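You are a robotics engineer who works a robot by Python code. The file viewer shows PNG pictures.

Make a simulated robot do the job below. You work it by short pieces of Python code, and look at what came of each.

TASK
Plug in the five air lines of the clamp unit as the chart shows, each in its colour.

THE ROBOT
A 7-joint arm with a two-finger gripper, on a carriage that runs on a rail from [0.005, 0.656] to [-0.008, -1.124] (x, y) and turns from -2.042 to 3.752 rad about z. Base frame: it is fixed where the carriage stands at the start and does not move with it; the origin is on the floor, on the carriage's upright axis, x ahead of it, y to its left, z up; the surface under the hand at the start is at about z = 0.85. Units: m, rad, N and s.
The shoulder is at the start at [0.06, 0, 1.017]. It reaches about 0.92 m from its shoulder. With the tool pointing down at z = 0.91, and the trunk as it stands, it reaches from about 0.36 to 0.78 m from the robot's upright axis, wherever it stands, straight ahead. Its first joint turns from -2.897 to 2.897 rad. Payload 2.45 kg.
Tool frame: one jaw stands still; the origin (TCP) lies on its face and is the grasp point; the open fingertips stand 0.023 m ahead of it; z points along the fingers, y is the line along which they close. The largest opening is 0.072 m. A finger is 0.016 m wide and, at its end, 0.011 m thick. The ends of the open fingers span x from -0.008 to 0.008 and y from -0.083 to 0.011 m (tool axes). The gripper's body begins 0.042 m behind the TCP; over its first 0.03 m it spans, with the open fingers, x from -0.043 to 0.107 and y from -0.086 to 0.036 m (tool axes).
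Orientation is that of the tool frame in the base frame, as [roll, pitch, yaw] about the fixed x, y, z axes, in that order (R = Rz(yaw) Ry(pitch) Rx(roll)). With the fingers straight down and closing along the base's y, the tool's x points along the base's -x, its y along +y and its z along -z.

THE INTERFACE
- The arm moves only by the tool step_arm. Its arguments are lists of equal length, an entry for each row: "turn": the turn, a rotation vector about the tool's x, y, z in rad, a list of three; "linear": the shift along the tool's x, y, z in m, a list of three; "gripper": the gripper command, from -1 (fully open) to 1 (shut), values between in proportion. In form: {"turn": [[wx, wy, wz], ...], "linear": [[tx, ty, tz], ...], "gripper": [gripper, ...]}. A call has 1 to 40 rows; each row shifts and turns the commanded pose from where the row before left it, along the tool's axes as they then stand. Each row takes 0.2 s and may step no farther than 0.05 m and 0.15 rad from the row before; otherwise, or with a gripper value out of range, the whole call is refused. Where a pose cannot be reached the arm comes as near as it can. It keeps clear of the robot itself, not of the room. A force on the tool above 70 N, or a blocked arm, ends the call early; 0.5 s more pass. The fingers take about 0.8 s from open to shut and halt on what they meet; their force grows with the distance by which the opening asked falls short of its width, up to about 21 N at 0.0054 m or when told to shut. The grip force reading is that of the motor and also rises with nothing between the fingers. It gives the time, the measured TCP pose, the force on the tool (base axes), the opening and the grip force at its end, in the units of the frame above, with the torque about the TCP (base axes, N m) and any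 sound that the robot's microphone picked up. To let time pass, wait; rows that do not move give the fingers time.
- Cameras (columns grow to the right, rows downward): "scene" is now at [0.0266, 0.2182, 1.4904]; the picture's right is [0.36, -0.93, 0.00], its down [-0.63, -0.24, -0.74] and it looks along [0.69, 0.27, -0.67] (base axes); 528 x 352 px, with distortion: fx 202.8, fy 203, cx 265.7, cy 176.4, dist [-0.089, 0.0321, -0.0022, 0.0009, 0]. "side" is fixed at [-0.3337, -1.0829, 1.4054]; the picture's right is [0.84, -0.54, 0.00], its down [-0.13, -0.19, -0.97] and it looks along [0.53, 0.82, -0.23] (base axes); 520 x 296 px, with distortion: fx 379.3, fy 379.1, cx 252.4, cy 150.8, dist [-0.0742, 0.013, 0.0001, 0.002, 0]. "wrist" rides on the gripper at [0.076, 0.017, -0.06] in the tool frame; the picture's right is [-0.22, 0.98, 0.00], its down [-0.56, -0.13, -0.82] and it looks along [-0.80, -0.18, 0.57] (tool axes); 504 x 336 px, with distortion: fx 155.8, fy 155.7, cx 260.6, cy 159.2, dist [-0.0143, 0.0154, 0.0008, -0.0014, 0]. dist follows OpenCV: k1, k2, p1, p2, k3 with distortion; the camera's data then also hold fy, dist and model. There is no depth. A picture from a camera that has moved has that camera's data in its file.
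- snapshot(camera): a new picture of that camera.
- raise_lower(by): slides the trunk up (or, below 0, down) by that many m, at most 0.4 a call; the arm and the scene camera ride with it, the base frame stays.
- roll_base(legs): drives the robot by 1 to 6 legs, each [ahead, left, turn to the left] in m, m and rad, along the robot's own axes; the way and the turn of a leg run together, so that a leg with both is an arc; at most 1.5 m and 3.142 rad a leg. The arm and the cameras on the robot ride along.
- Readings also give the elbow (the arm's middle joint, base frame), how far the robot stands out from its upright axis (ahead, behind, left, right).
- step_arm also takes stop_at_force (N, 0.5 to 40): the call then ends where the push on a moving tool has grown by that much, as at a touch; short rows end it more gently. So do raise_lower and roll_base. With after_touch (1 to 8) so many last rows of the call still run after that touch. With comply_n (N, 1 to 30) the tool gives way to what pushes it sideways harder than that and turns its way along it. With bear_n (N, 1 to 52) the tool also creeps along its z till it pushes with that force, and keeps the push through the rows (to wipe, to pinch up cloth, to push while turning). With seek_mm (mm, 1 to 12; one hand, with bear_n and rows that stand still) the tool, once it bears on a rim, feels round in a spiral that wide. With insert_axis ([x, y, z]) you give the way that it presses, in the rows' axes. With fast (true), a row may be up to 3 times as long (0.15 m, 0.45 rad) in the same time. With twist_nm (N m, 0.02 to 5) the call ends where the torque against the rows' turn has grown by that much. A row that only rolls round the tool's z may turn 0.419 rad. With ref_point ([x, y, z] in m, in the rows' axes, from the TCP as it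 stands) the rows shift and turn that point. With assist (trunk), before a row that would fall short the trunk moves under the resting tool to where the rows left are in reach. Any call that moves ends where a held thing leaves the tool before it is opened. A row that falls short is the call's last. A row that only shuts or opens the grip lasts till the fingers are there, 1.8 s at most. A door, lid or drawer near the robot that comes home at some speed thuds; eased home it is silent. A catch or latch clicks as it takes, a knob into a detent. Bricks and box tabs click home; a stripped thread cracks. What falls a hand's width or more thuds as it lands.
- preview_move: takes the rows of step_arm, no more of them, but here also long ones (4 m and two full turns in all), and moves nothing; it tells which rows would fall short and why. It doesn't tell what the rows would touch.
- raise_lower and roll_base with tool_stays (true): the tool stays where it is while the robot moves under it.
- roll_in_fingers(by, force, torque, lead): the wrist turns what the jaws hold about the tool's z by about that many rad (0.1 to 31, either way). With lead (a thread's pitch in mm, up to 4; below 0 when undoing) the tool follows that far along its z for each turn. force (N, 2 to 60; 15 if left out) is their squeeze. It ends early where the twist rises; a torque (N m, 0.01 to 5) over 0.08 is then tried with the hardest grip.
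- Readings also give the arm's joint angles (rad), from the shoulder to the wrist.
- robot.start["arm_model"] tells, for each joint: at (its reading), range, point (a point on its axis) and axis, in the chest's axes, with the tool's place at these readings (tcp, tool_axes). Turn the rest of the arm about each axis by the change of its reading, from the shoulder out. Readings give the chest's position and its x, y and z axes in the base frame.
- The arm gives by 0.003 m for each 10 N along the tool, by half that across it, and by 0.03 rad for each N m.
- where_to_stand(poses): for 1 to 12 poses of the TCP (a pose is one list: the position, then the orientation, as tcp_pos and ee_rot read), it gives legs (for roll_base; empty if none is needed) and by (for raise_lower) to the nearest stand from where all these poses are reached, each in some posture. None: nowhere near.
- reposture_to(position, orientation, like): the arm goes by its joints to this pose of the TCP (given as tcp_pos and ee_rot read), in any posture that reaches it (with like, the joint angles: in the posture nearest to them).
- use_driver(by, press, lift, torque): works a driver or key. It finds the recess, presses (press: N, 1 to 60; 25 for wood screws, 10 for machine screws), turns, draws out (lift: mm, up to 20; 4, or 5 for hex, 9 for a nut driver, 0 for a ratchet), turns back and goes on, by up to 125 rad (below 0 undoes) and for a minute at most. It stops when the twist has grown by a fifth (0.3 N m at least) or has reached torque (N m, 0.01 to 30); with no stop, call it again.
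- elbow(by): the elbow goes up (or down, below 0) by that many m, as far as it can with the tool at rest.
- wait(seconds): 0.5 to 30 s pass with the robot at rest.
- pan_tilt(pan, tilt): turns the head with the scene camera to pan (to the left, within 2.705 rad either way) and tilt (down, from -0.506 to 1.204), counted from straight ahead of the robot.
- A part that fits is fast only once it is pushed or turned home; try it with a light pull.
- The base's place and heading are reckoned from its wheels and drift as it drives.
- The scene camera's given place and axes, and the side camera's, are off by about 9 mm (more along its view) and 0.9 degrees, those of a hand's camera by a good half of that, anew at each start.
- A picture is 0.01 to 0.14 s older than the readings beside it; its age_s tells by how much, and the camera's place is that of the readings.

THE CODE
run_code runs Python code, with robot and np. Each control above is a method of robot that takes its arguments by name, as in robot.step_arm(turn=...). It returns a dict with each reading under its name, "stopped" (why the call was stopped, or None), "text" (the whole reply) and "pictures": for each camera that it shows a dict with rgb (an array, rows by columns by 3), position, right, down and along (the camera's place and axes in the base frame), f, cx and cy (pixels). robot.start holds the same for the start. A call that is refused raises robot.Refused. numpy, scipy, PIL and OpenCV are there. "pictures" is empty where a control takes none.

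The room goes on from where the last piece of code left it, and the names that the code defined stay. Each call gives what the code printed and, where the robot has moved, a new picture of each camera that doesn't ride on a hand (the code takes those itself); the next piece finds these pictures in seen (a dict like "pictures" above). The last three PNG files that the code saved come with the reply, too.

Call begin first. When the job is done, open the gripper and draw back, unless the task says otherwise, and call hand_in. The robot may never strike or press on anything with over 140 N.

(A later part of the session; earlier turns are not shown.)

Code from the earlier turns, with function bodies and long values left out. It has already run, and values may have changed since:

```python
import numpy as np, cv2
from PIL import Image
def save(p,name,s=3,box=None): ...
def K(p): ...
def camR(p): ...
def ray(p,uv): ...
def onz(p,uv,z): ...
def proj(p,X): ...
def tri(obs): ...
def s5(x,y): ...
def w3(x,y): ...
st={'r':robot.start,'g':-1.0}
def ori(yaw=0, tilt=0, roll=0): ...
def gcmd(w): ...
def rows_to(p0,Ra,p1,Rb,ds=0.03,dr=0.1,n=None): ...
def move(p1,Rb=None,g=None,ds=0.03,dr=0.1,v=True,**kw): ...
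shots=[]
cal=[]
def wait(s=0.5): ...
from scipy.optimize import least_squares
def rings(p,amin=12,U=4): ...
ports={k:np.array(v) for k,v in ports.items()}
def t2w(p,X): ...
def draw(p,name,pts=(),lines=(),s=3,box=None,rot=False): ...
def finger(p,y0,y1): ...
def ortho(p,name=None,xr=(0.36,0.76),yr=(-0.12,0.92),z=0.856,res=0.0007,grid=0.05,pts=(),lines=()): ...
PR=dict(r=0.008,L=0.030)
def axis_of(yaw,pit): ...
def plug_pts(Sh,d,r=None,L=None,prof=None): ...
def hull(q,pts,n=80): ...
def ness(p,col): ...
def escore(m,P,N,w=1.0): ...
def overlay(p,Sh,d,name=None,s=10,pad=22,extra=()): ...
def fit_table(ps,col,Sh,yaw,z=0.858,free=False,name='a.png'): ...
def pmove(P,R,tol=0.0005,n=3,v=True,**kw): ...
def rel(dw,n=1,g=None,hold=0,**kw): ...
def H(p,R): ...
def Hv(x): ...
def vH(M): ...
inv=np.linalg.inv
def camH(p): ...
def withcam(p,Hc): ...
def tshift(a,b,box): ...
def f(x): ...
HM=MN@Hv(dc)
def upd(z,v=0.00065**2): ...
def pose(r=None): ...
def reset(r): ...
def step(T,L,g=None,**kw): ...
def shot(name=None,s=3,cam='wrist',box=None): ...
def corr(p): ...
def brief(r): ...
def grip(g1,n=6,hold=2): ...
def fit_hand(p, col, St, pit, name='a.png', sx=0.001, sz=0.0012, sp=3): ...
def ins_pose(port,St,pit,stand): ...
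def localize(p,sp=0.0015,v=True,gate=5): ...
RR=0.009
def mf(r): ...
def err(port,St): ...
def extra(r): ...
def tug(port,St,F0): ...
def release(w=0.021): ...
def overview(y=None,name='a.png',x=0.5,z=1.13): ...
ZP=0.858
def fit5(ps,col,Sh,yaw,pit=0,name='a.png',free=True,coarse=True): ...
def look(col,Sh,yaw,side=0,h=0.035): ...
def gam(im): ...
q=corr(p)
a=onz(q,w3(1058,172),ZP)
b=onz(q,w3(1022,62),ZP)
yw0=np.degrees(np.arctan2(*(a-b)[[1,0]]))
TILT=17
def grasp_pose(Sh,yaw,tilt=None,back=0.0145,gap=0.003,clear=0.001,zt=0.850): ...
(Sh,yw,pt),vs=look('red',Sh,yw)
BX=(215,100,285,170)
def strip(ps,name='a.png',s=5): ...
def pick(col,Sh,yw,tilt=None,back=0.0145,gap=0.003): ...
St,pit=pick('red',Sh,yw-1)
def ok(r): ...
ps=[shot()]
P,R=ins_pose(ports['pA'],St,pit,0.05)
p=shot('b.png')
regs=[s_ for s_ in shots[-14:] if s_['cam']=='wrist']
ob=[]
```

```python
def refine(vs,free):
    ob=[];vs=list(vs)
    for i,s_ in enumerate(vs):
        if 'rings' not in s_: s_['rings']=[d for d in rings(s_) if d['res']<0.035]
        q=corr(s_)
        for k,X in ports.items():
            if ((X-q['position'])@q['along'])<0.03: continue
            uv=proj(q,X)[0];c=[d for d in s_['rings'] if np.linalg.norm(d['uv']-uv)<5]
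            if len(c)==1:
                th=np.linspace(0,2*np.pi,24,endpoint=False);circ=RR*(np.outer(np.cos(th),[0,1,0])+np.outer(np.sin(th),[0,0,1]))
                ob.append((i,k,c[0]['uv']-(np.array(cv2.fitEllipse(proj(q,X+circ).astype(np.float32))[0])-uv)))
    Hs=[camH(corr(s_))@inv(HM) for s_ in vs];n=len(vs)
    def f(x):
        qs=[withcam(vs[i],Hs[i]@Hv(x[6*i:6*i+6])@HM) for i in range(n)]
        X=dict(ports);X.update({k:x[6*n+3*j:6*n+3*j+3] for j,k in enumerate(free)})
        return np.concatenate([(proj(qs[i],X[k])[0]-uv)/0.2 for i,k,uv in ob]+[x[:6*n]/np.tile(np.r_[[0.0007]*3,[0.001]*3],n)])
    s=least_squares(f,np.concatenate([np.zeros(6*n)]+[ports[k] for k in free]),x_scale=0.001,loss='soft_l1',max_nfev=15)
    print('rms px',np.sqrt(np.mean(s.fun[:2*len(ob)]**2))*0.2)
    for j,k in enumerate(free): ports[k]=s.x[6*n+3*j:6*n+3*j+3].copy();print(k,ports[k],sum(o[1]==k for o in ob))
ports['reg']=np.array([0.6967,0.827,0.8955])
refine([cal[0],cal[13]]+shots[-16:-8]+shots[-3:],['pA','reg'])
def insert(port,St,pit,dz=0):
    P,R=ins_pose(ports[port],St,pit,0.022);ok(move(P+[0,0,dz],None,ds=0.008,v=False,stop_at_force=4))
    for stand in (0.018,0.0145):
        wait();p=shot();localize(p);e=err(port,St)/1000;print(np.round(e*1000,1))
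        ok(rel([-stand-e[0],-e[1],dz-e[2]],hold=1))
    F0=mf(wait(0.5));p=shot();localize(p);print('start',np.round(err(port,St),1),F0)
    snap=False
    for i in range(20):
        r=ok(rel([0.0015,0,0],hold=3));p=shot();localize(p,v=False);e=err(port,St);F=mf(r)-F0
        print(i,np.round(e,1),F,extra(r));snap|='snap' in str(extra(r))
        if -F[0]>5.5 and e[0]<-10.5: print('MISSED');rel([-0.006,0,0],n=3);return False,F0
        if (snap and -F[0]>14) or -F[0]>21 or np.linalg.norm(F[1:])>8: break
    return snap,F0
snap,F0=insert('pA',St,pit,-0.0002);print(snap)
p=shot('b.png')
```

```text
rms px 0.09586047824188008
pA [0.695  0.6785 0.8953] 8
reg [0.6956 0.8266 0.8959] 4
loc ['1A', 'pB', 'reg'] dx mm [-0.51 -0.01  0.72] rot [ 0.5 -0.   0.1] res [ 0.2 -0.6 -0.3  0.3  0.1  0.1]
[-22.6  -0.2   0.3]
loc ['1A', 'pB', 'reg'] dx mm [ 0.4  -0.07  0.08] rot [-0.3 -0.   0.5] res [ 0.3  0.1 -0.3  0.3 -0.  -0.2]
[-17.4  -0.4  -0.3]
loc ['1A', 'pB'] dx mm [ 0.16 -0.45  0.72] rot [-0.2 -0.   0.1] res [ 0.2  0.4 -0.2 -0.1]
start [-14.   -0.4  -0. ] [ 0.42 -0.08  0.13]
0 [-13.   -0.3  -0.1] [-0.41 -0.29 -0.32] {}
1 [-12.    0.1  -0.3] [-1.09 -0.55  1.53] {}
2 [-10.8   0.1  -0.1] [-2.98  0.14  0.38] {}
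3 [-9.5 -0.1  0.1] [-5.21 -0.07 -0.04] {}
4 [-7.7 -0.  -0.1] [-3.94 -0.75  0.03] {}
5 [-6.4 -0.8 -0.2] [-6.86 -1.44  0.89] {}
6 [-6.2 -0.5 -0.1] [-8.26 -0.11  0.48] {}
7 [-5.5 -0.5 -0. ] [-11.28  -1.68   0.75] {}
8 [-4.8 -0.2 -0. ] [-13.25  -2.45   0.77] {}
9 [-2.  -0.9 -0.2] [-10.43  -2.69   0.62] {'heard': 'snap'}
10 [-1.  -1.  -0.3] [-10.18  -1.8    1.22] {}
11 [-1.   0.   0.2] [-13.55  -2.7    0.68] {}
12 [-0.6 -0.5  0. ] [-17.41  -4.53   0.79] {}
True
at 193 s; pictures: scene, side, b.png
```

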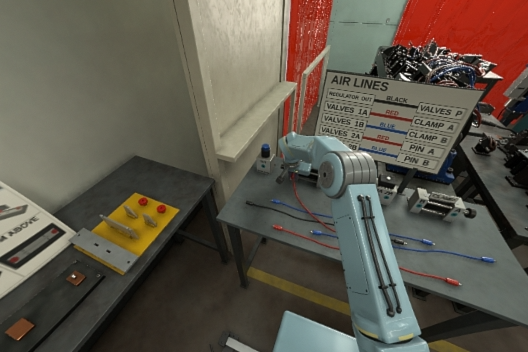

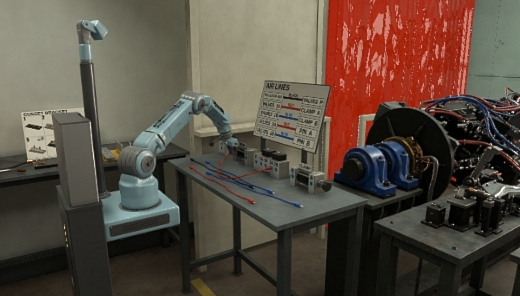

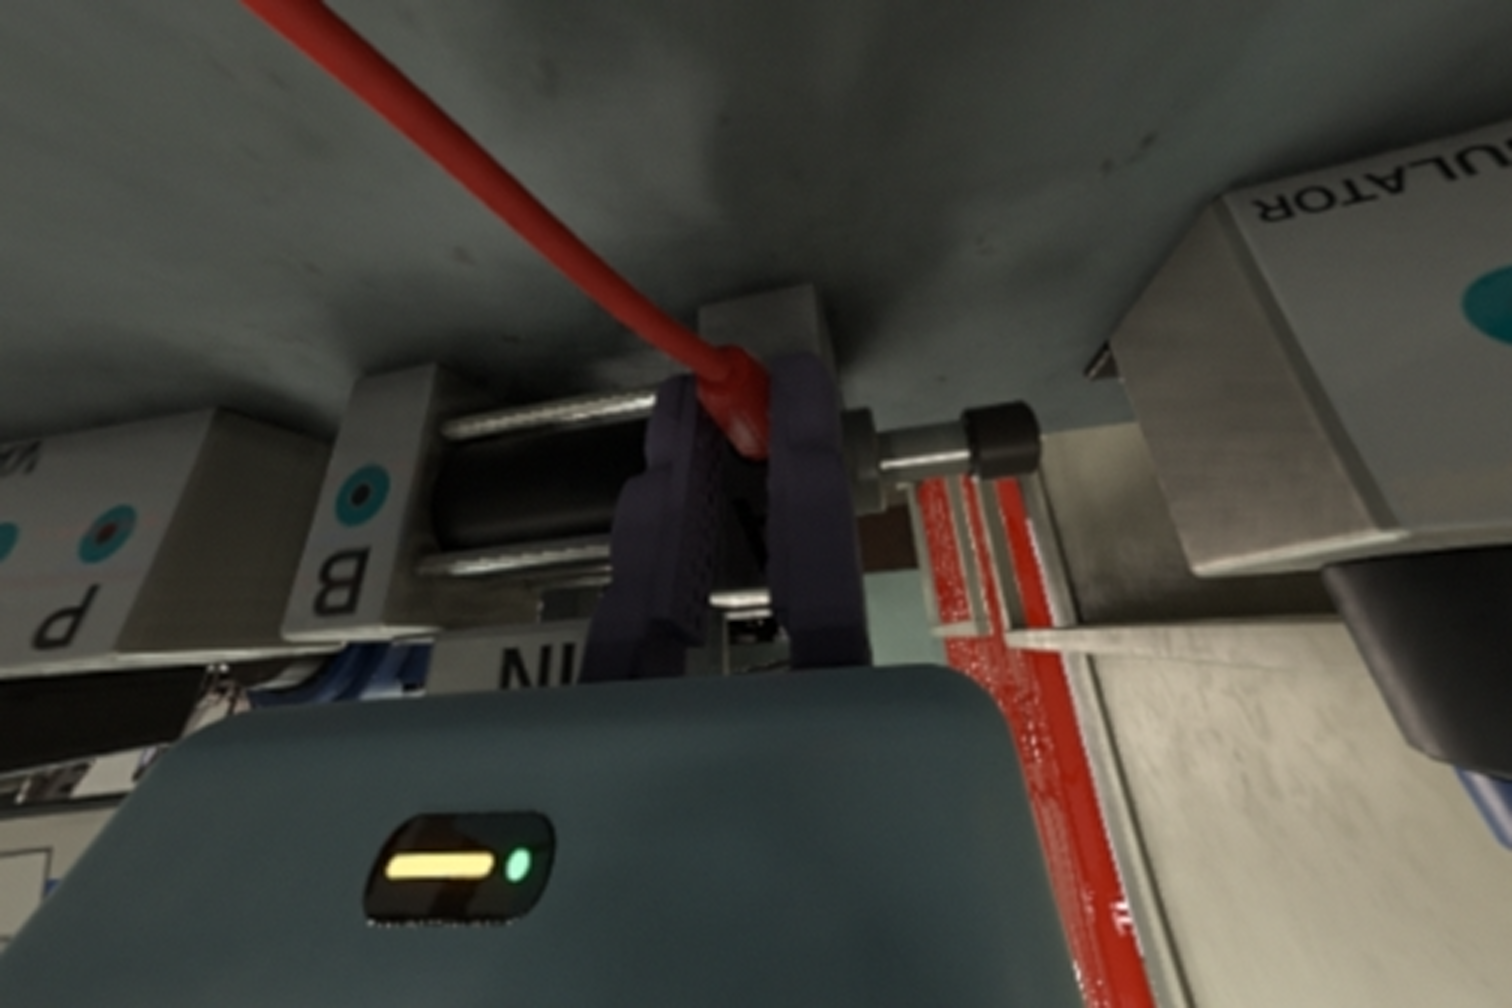

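```python
tug('pA',St,F0);release();wait();shot('b.png');p=overview(0.45)
```

```text
tug 6 [ 5.02  2.28 -0.56] [-0.9 -0.4 -0. ] {}
[ 2.79  1.41 -1.85]
t=203.7 p=[0.636  0.6878 0.9831] est=[0.6367 0.6874 0.9829] rot=[  0.09 -17.02  -0.21] F=[-0.9, -0.3, 0.6] T=[0.03, 0.03, 0.03] w=0.0208 ff=0.0 stop=None
t=206.8 p=[0.4996 0.4524 1.1322] est=[0.4998 0.4515 1.1313] rot=[-0.09 20.11 -0.55] F=[0.5, 0.6, -0.2] T=[0.01, -0.04, 0.01] w=0.0714 ff=0.0 stop=None
at 207 s; pictures: scene, side, b.png, a.png
```

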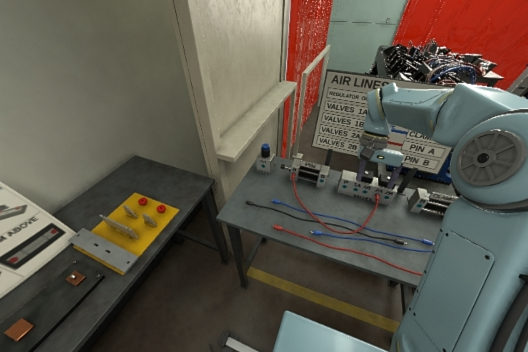

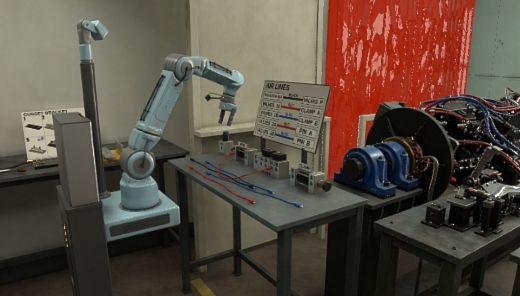

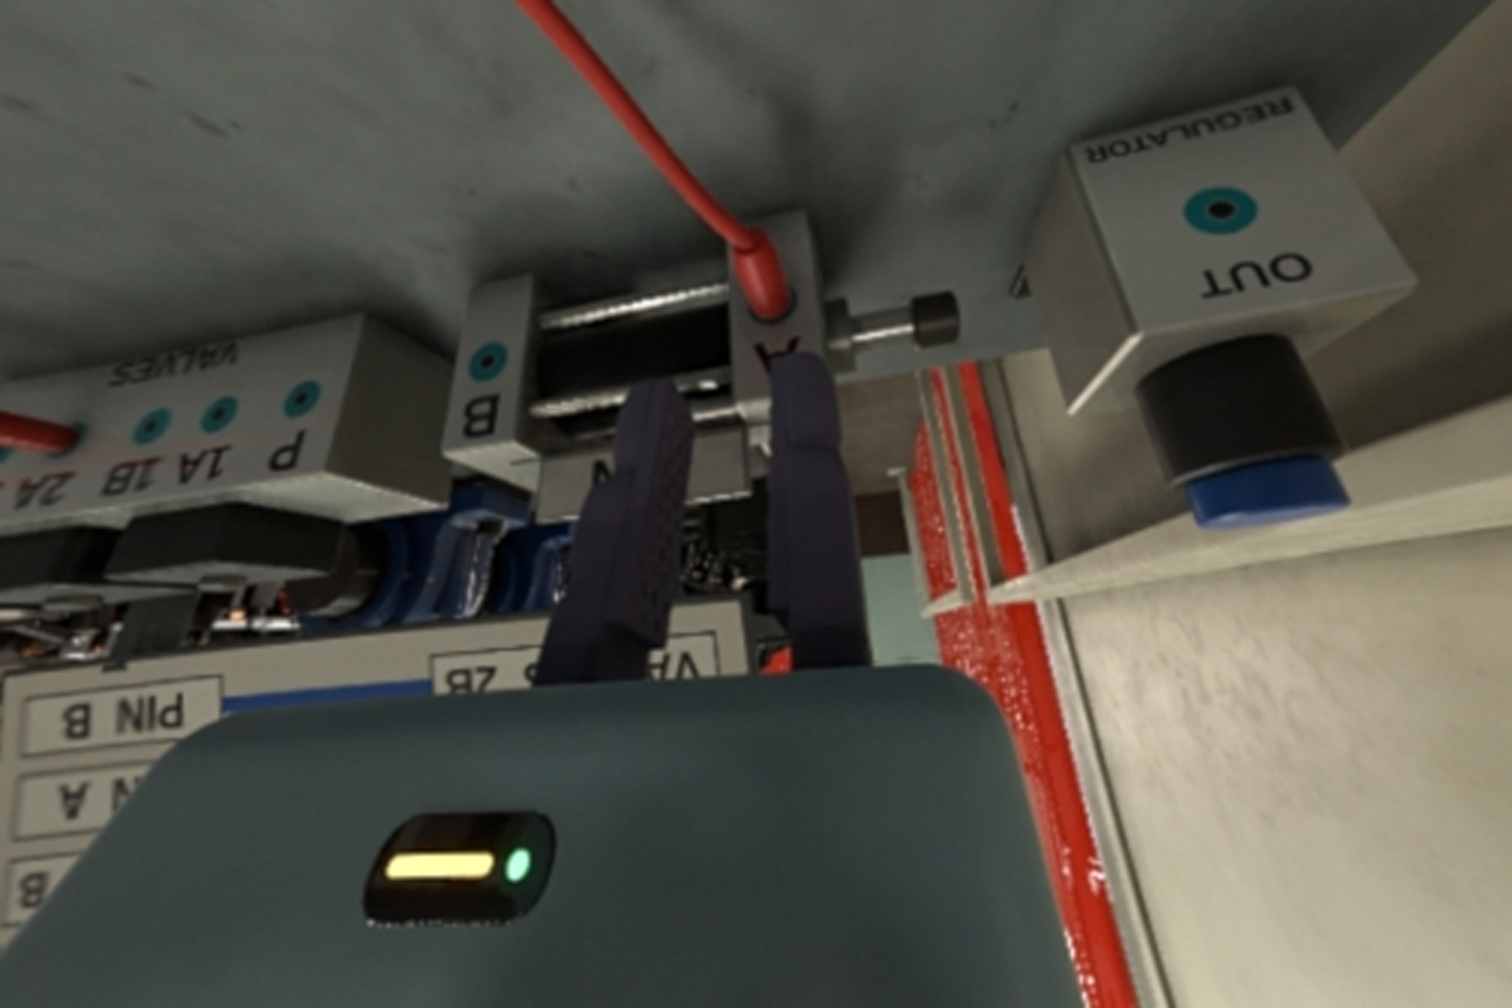

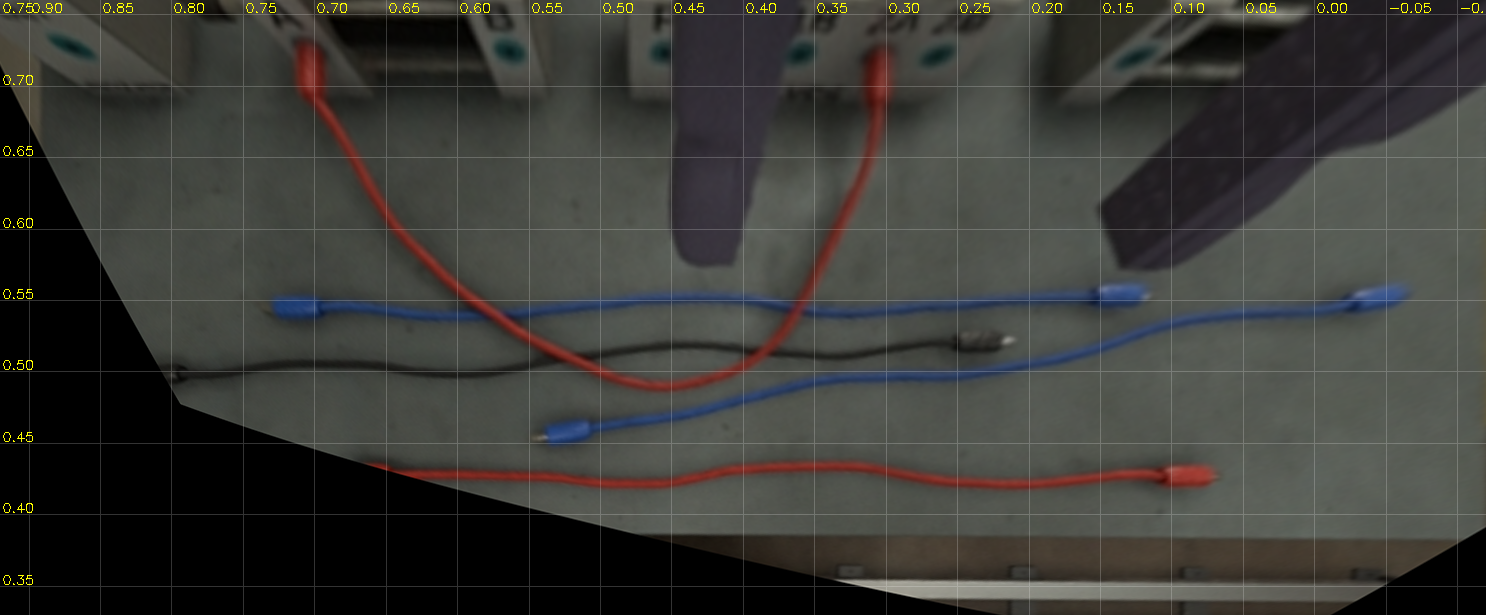

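```python
print([round(x,2) for x in st['r']['joint angles']])
(Sh,yw,pt),vs=look('blue',[0.545,0.728],90)
print([round(x,2) for x in st['r']['joint angles']])
```

```text
[-0.0, 0.41, 0.3, 1.51, -0.63, 1.91, -0.3]
fit [0.5439 0.7254 0.858 ] yaw 90.3 pitch 0.0 score 0.516
t=213.8 p=[0.5326 0.7049 0.9109] est=[0.5332 0.7052 0.9106] rot=[ -0.09 -17.07  90.22] F=[0.5, 0.0, -1.0] T=[-0.01, -0.01, 0.0] w=0.0275 ff=0.1 stop=None
fit [0.5436 0.7256 0.8576] yaw 90.6 pitch 0.3 score 0.468
[-0.11, 0.9, 0.78, 1.6, -0.75, 0.81, -0.79]
at 214 s; pictures: scene, side, b.png, a.png
```

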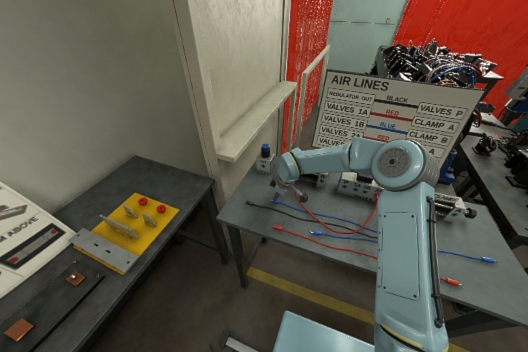

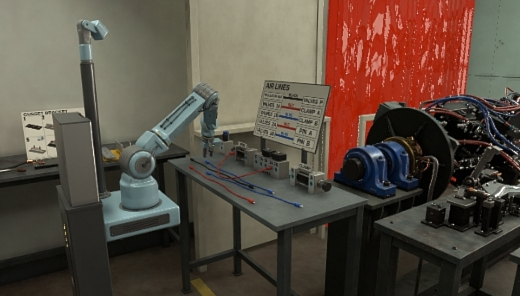

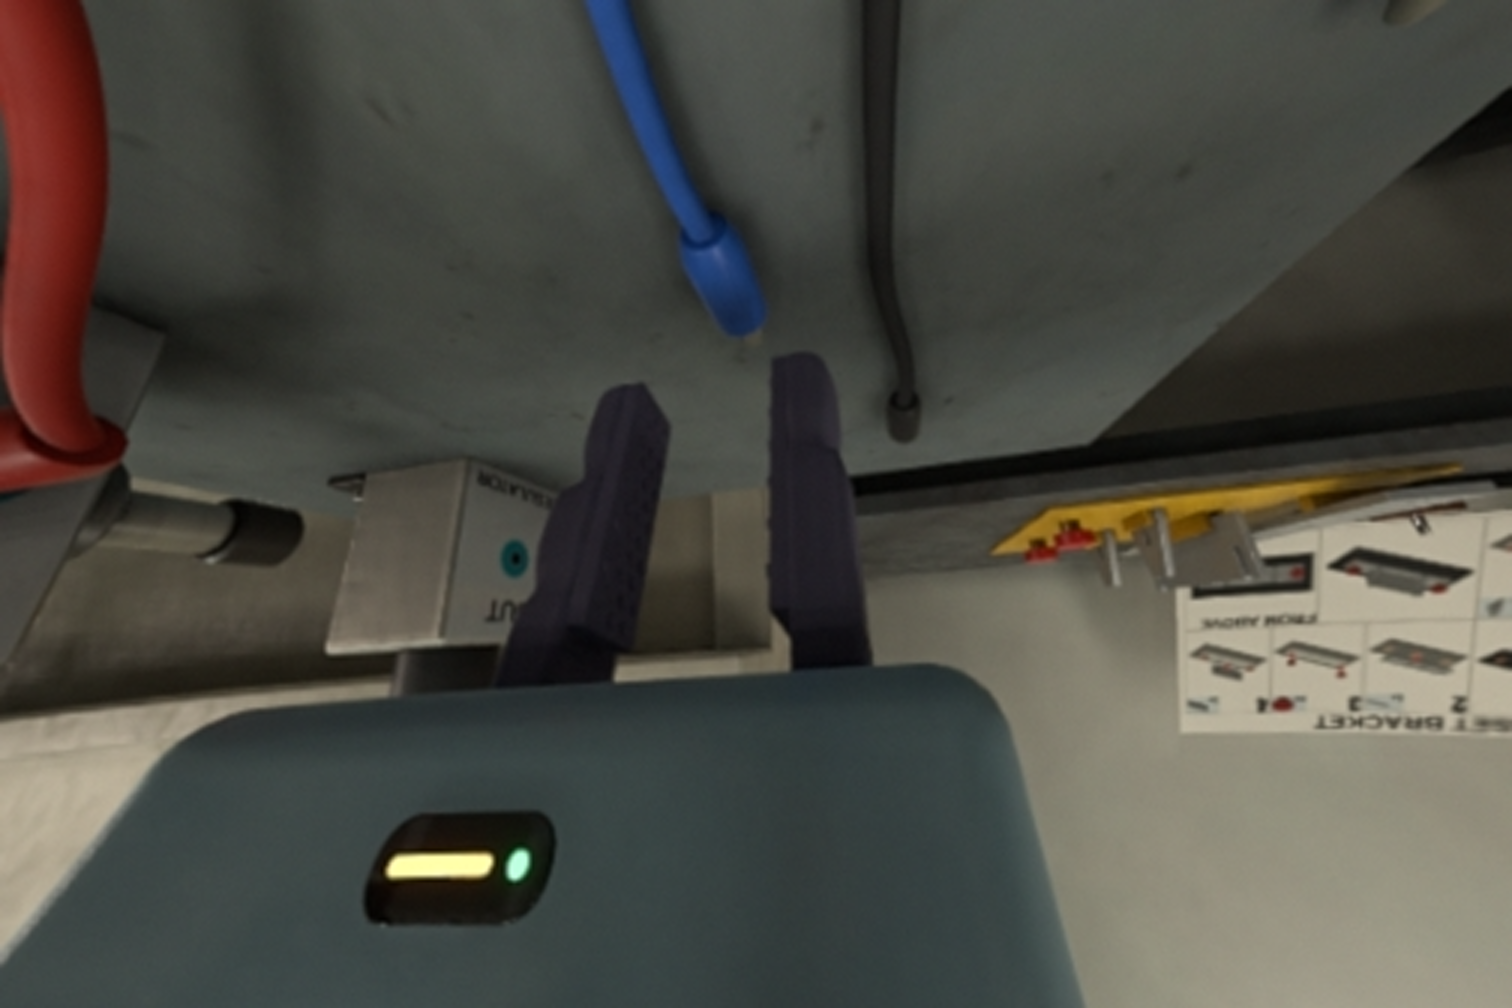

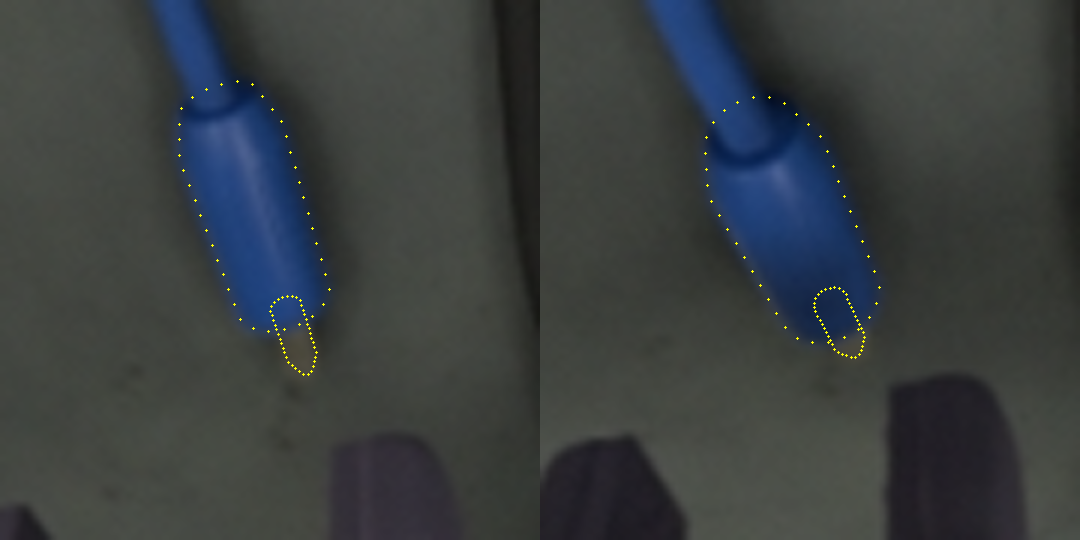

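```python
St,pit=pick('blue',Sh,yw)
ok(rel([0,0,0.03],n=6))
ok(move([0.49,0.66,0.925],ori(70,pit),ds=0.01,dr=0.05))
wait();shot('b.png');save(shot(cam='scene'),'c.png',5,(220,130,460,300))
```

```text
touch [0.5347, 0.7052, 0.8749] [-0.2, -1.0, -0.3] [0.06, 0.01, 0.0] True
width 0.0141 8.3 [-0.23 -0.21  0.5 ]
width 0.0136 21.2 [0.35 0.12 0.09]
St [-0.0139 -0.0068  0.0223] 16.84274821706129
lift 0.0136 None
wait 0.0136 None
t=227.7 p=[0.491  0.6613 0.9229] est=[0.4906 0.6608 0.9237] rot=[ -0.26 -16.73  70.45] F=[0.3, -0.8, -1.0] T=[0.0, 0.0, 0.04] w=0.0136 ff=20.8 stop=None
at 228 s; pictures: scene, side, a.png, b.png, c.png
```

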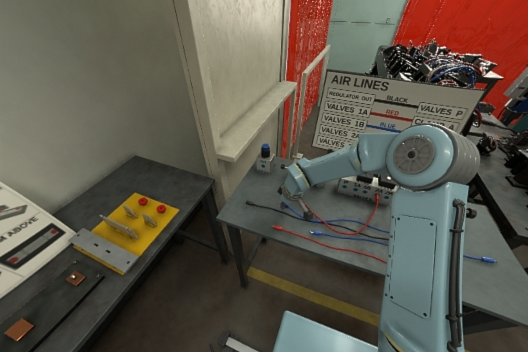

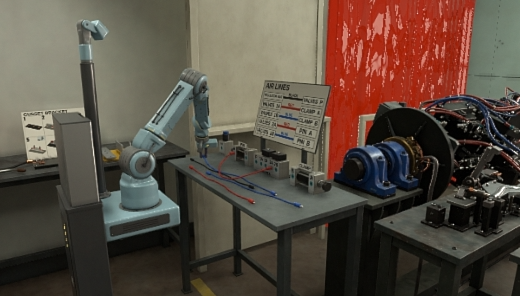

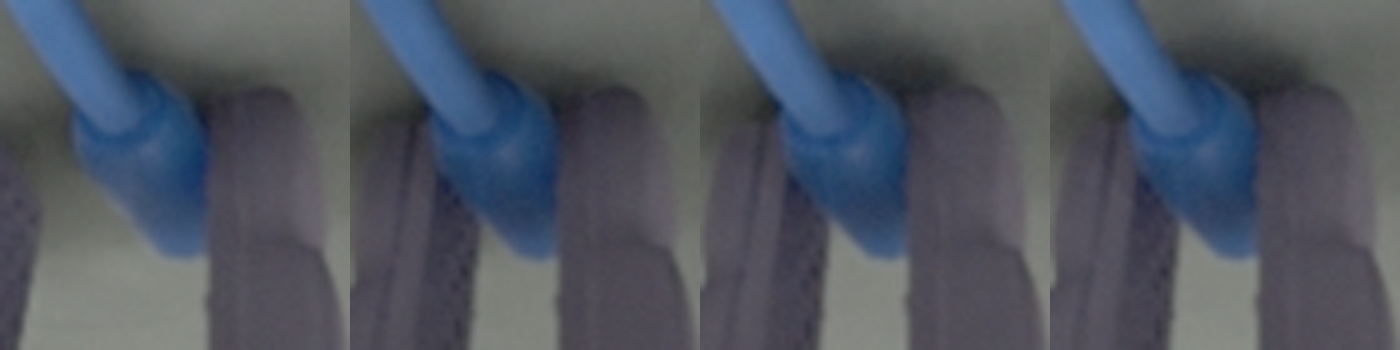

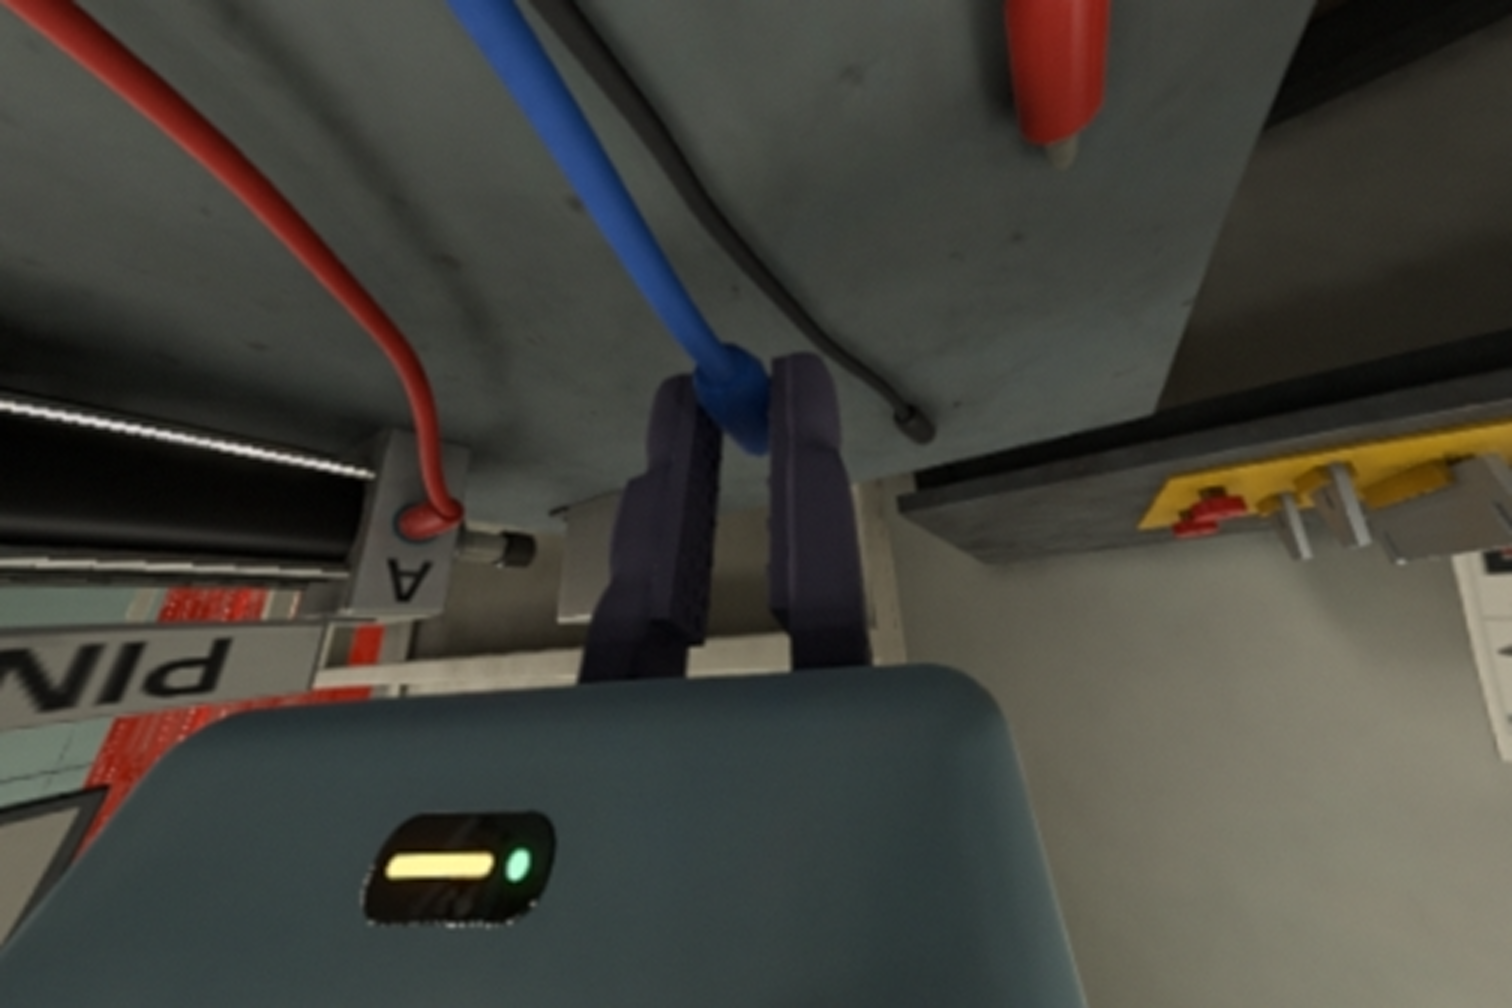

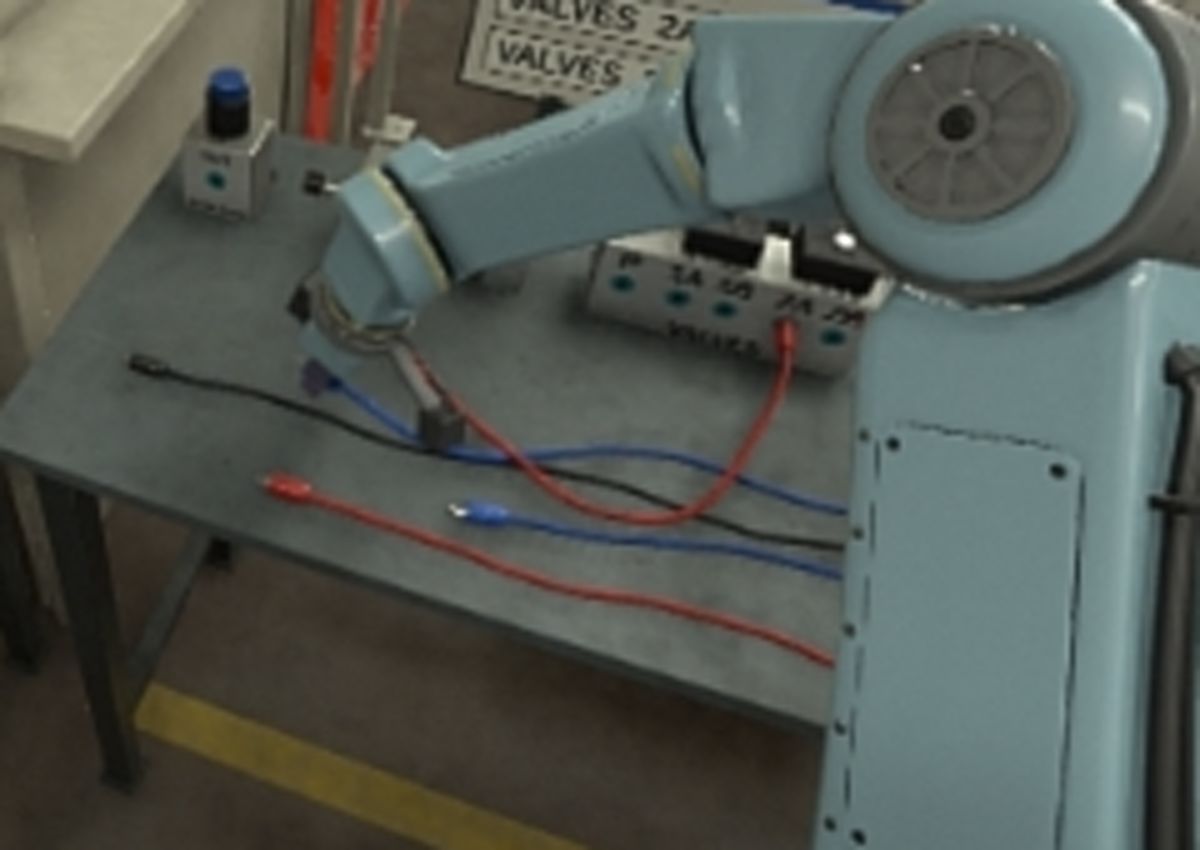

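```python
def sc(name='c.png'): save(shot(cam='scene'),name,5,(220,130,520,300))
ok(move([0.52,0.585,0.935],ori(15,pit),ds=0.01,dr=0.05));sc('a.png')
P,R=ins_pose(ports['pB'],St,pit,0.05)
ok(move(P+[-0.01,0,0.015],R,ds=0.01,dr=0.05));ok(move(P,R,ds=0.01));wait();p=shot('b.png');sc()
localize(p);print(err('pB',St));fit_hand(p,'blue',St,pit,name=None)
```

```text
t=232.4 p=[0.52   0.5857 0.9361] est=[0.52   0.5854 0.9357] rot=[  0.03 -16.96  14.7 ] F=[0.7, 0.2, -0.4] T=[0.03, -0.05, -0.01] w=0.0136 ff=21.0 stop=None
t=235.8 p=[0.6141 0.5617 0.9293] est=[0.6142 0.5617 0.9288] rot=[  0.15 -16.84  -0.44] F=[0.3, 0.3, 0.0] T=[0.03, -0.01, 0.02] w=0.0136 ff=20.9 stop=None
t=236.7 p=[0.6239 0.561  0.9123] est=[0.6241 0.5613 0.9126] rot=[  0.15 -16.84  -0.44] F=[-0.1, -0.1, -0.1] T=[0.01, -0.07, -0.01] w=0.0136 ff=21.2 stop=None
loc ['1B', '1A', 'P'] dx mm [ 0.34 -0.39  0.16] rot [ 0.1 -0.   0.1] res [ 0.2 -0.3  0.   0.1 -0.3  0.2]
[-50.1293  -0.208   -0.0365]
hand fit [-0.0129 -0.0068  0.0216] pit 17.8 [-1.1155 -0.6663  0.9614] 0.187
at 237 s; pictures: scene, side, a.png, b.png, c.png
```

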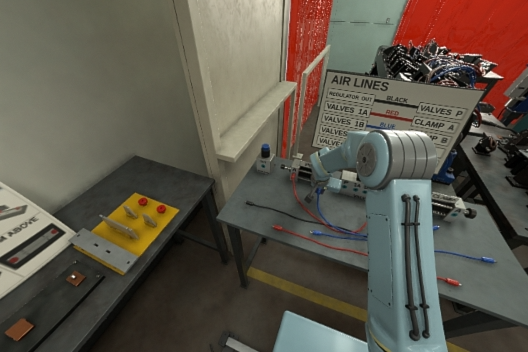

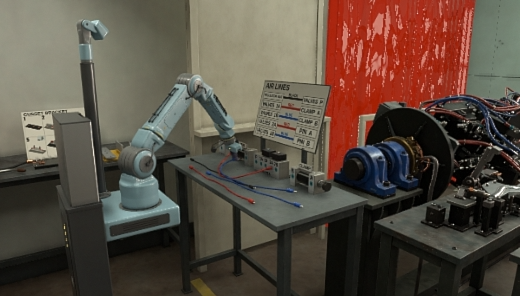

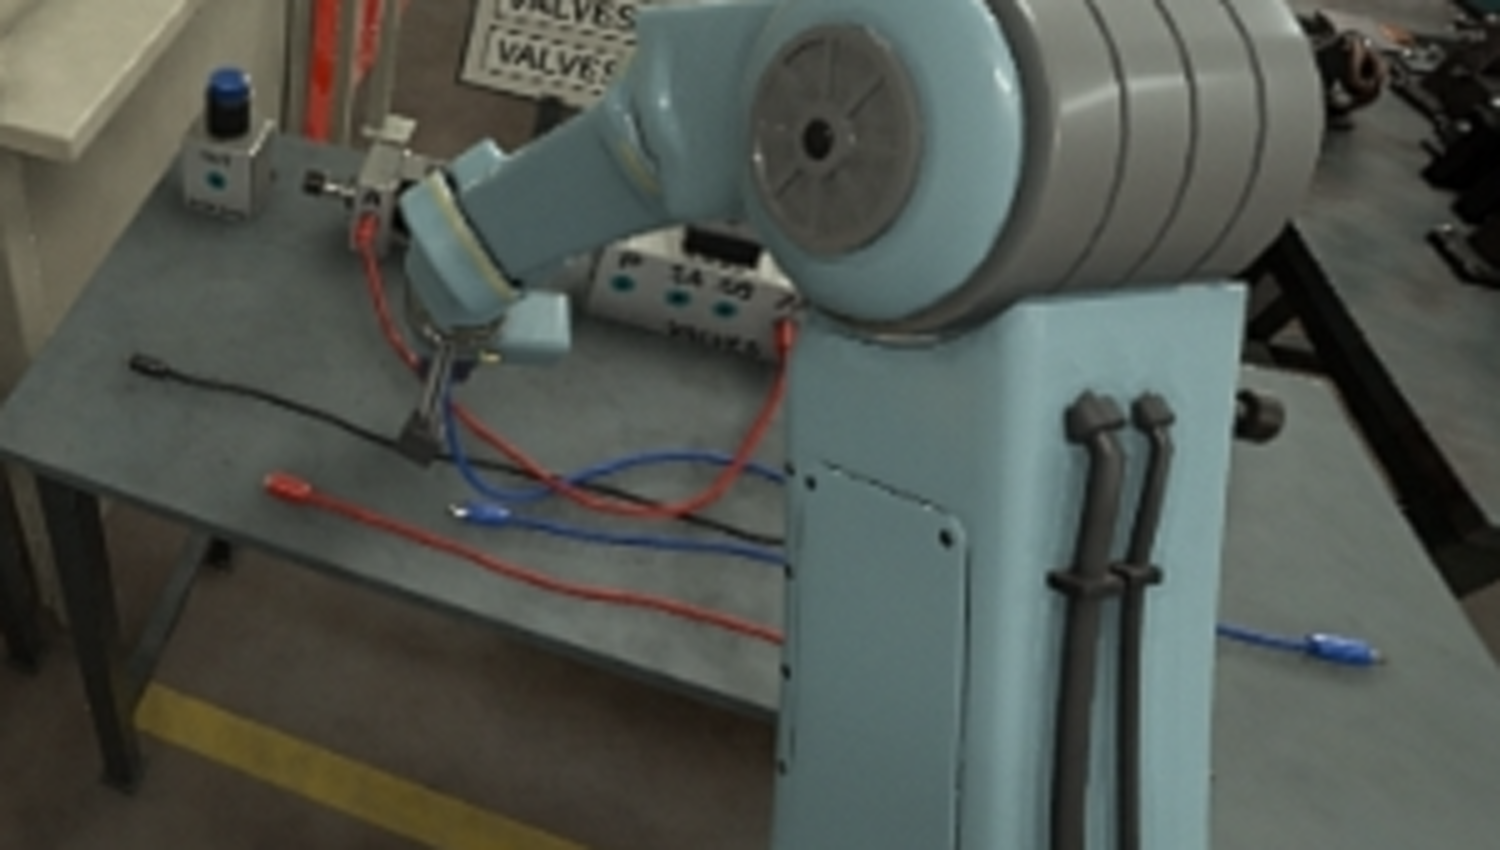

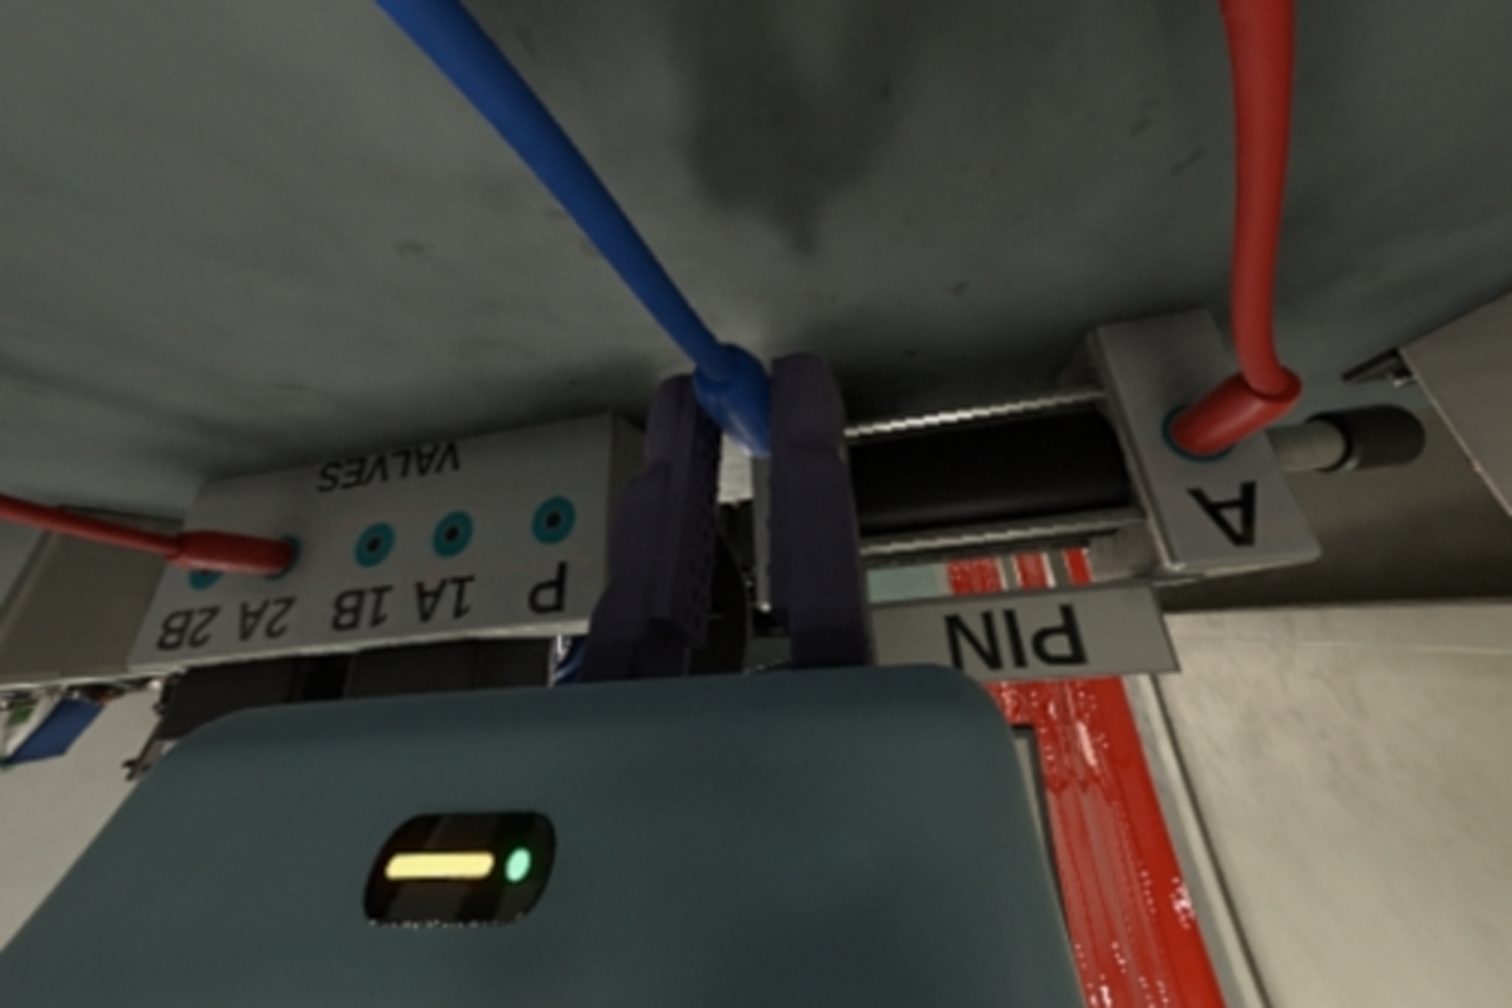

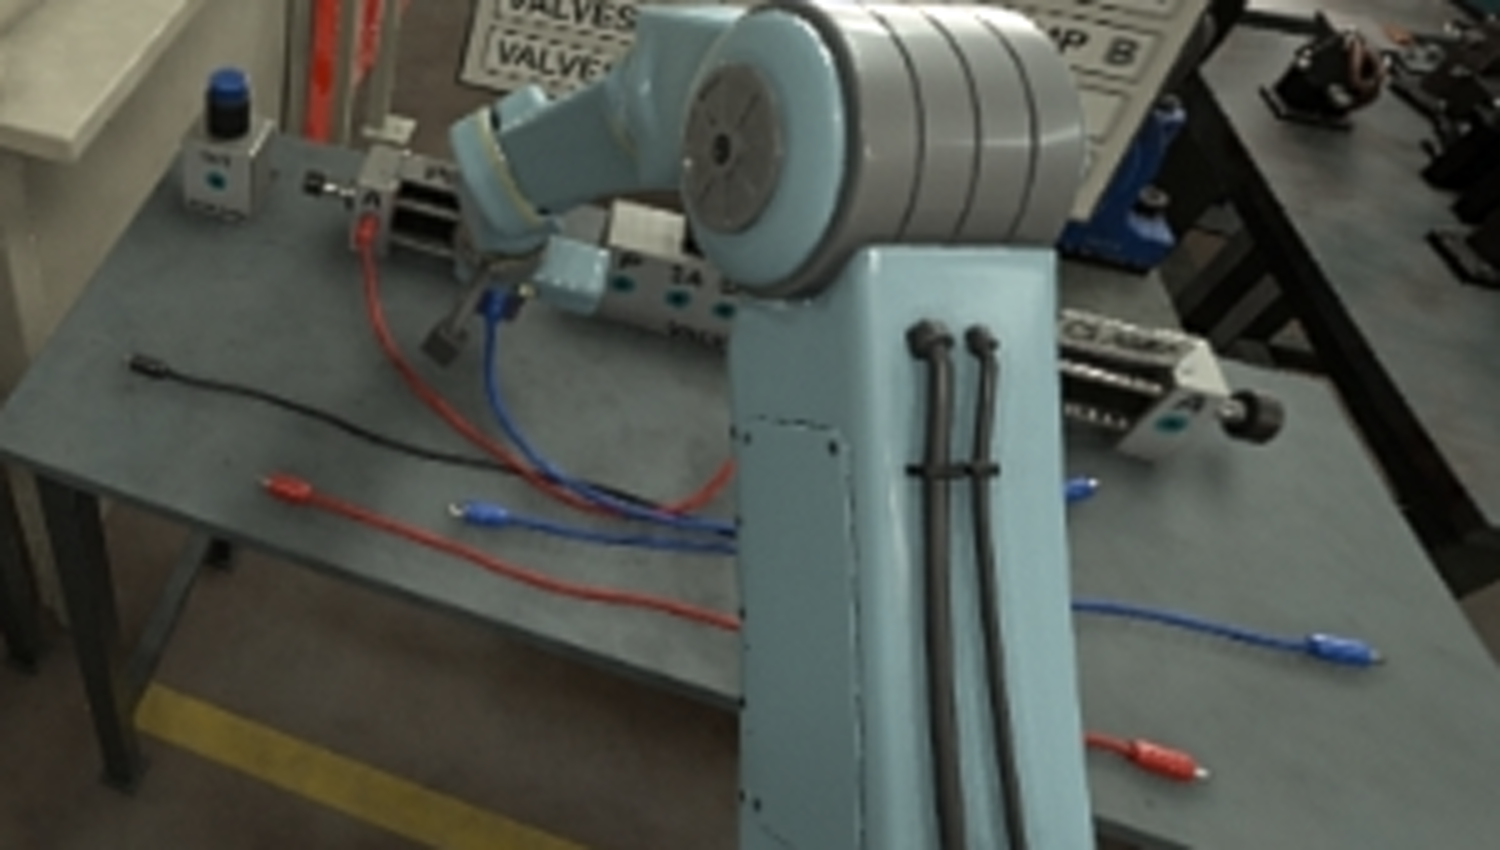

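```python
snap,F0=insert('pB',St,pit,0.0003);print(snap)
if snap:
    tug('pB',St,F0);release();wait();shot('b.png');p=overview(0.38)
```

```text
loc ['1A', 'P'] dx mm [-0.86 -1.05 -0.15] rot [ 0.1  0.  -0.1] res [ 0.1 -0.4 -0.2  0.3]
[-23.1  -1.3  -0.4]
loc ['1B', '1A', 'P', 'pA'] dx mm [-0.42  0.57  0.98] rot [-0.7 -0.   0.8] res [ 0.8 -0.1 -0.1  0.1 -0.6  0.9  0.1 -0.6]
[-18.1   0.7   1.4]
loc ['1A', 'P'] dx mm [ 0.02 -0.32  0.04] rot [ 0.1 -0.  -0. ] res [ 0.1 -0.4 -0.1  0.3]
start [-14.4  -0.4   0.4] [ 0.19 -0.24 -0.39]
0 [-12.8   0.1  -0.5] [-0.12 -0.16  0.18] {}
1 [-11.1   0.1  -0.7] [ 0.09 -0.38 -0.08] {}
2 [-9.9 -0.4 -0.8] [-0.82 -0.95 -0.09] {}
3 [-8.6 -0.3 -0.5] [-2.78 -0.54 -2.33] {}
4 [-7.4 -0.5 -0.6] [-4.09 -0.31 -1.56] {}
5 [-6.1 -0.7 -0.6] [-3.84 -0.39 -2.06] {}
6 [-6.2  0.3 -0.6] [-4.68 -0.3  -2.33] {}
7 [-5.4  0.4 -0.4] [-7.65 -1.24 -0.16] {}
8 [-3.6 -0.5 -0.6] [-10.29  -1.6    0.07] {}
9 [-2.9 -0.4 -0.7] [-13.55  -1.82  -0.04] {}
10 [-0.9 -0.5 -0.5] [-10.23  -1.95  -0.47] {}
11 [ 0.4  0.2 -0.3] [-10.11  -1.74  -0.28] {'heard': 'snap'}
12 [ 0.9 -0.4 -0.4] [-13.29  -1.39   0.42] {}
13 [ 1.  -0.6 -0.6] [-18.19  -3.46   0.7 ] {}
True
tug 5 [ 5.41  0.72 -0.4 ] [ 0.9 -0.5 -0.7] {}
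[-0.06  0.41 -1.61]
t=264.6 p=[0.6363 0.5658 0.9814] est=[0.6371 0.5645 0.9821] rot=[  0.21 -16.73  -0.38] F=[-0.1, -0.3, 0.1] T=[-0.02, 0.04, -0.04] w=0.0206 ff=0.1 stop=None
t=267.5 p=[0.502  0.3788 1.1308] est=[0.5012 0.3793 1.1305] rot=[-0.21 19.71  0.09] F=[0.0, 0.0, -0.4] T=[-0.01, 0.04, 0.03] w=0.0716 ff=0.0 stop=None
at 268 s; pictures: scene, side, b.png, a.png
```

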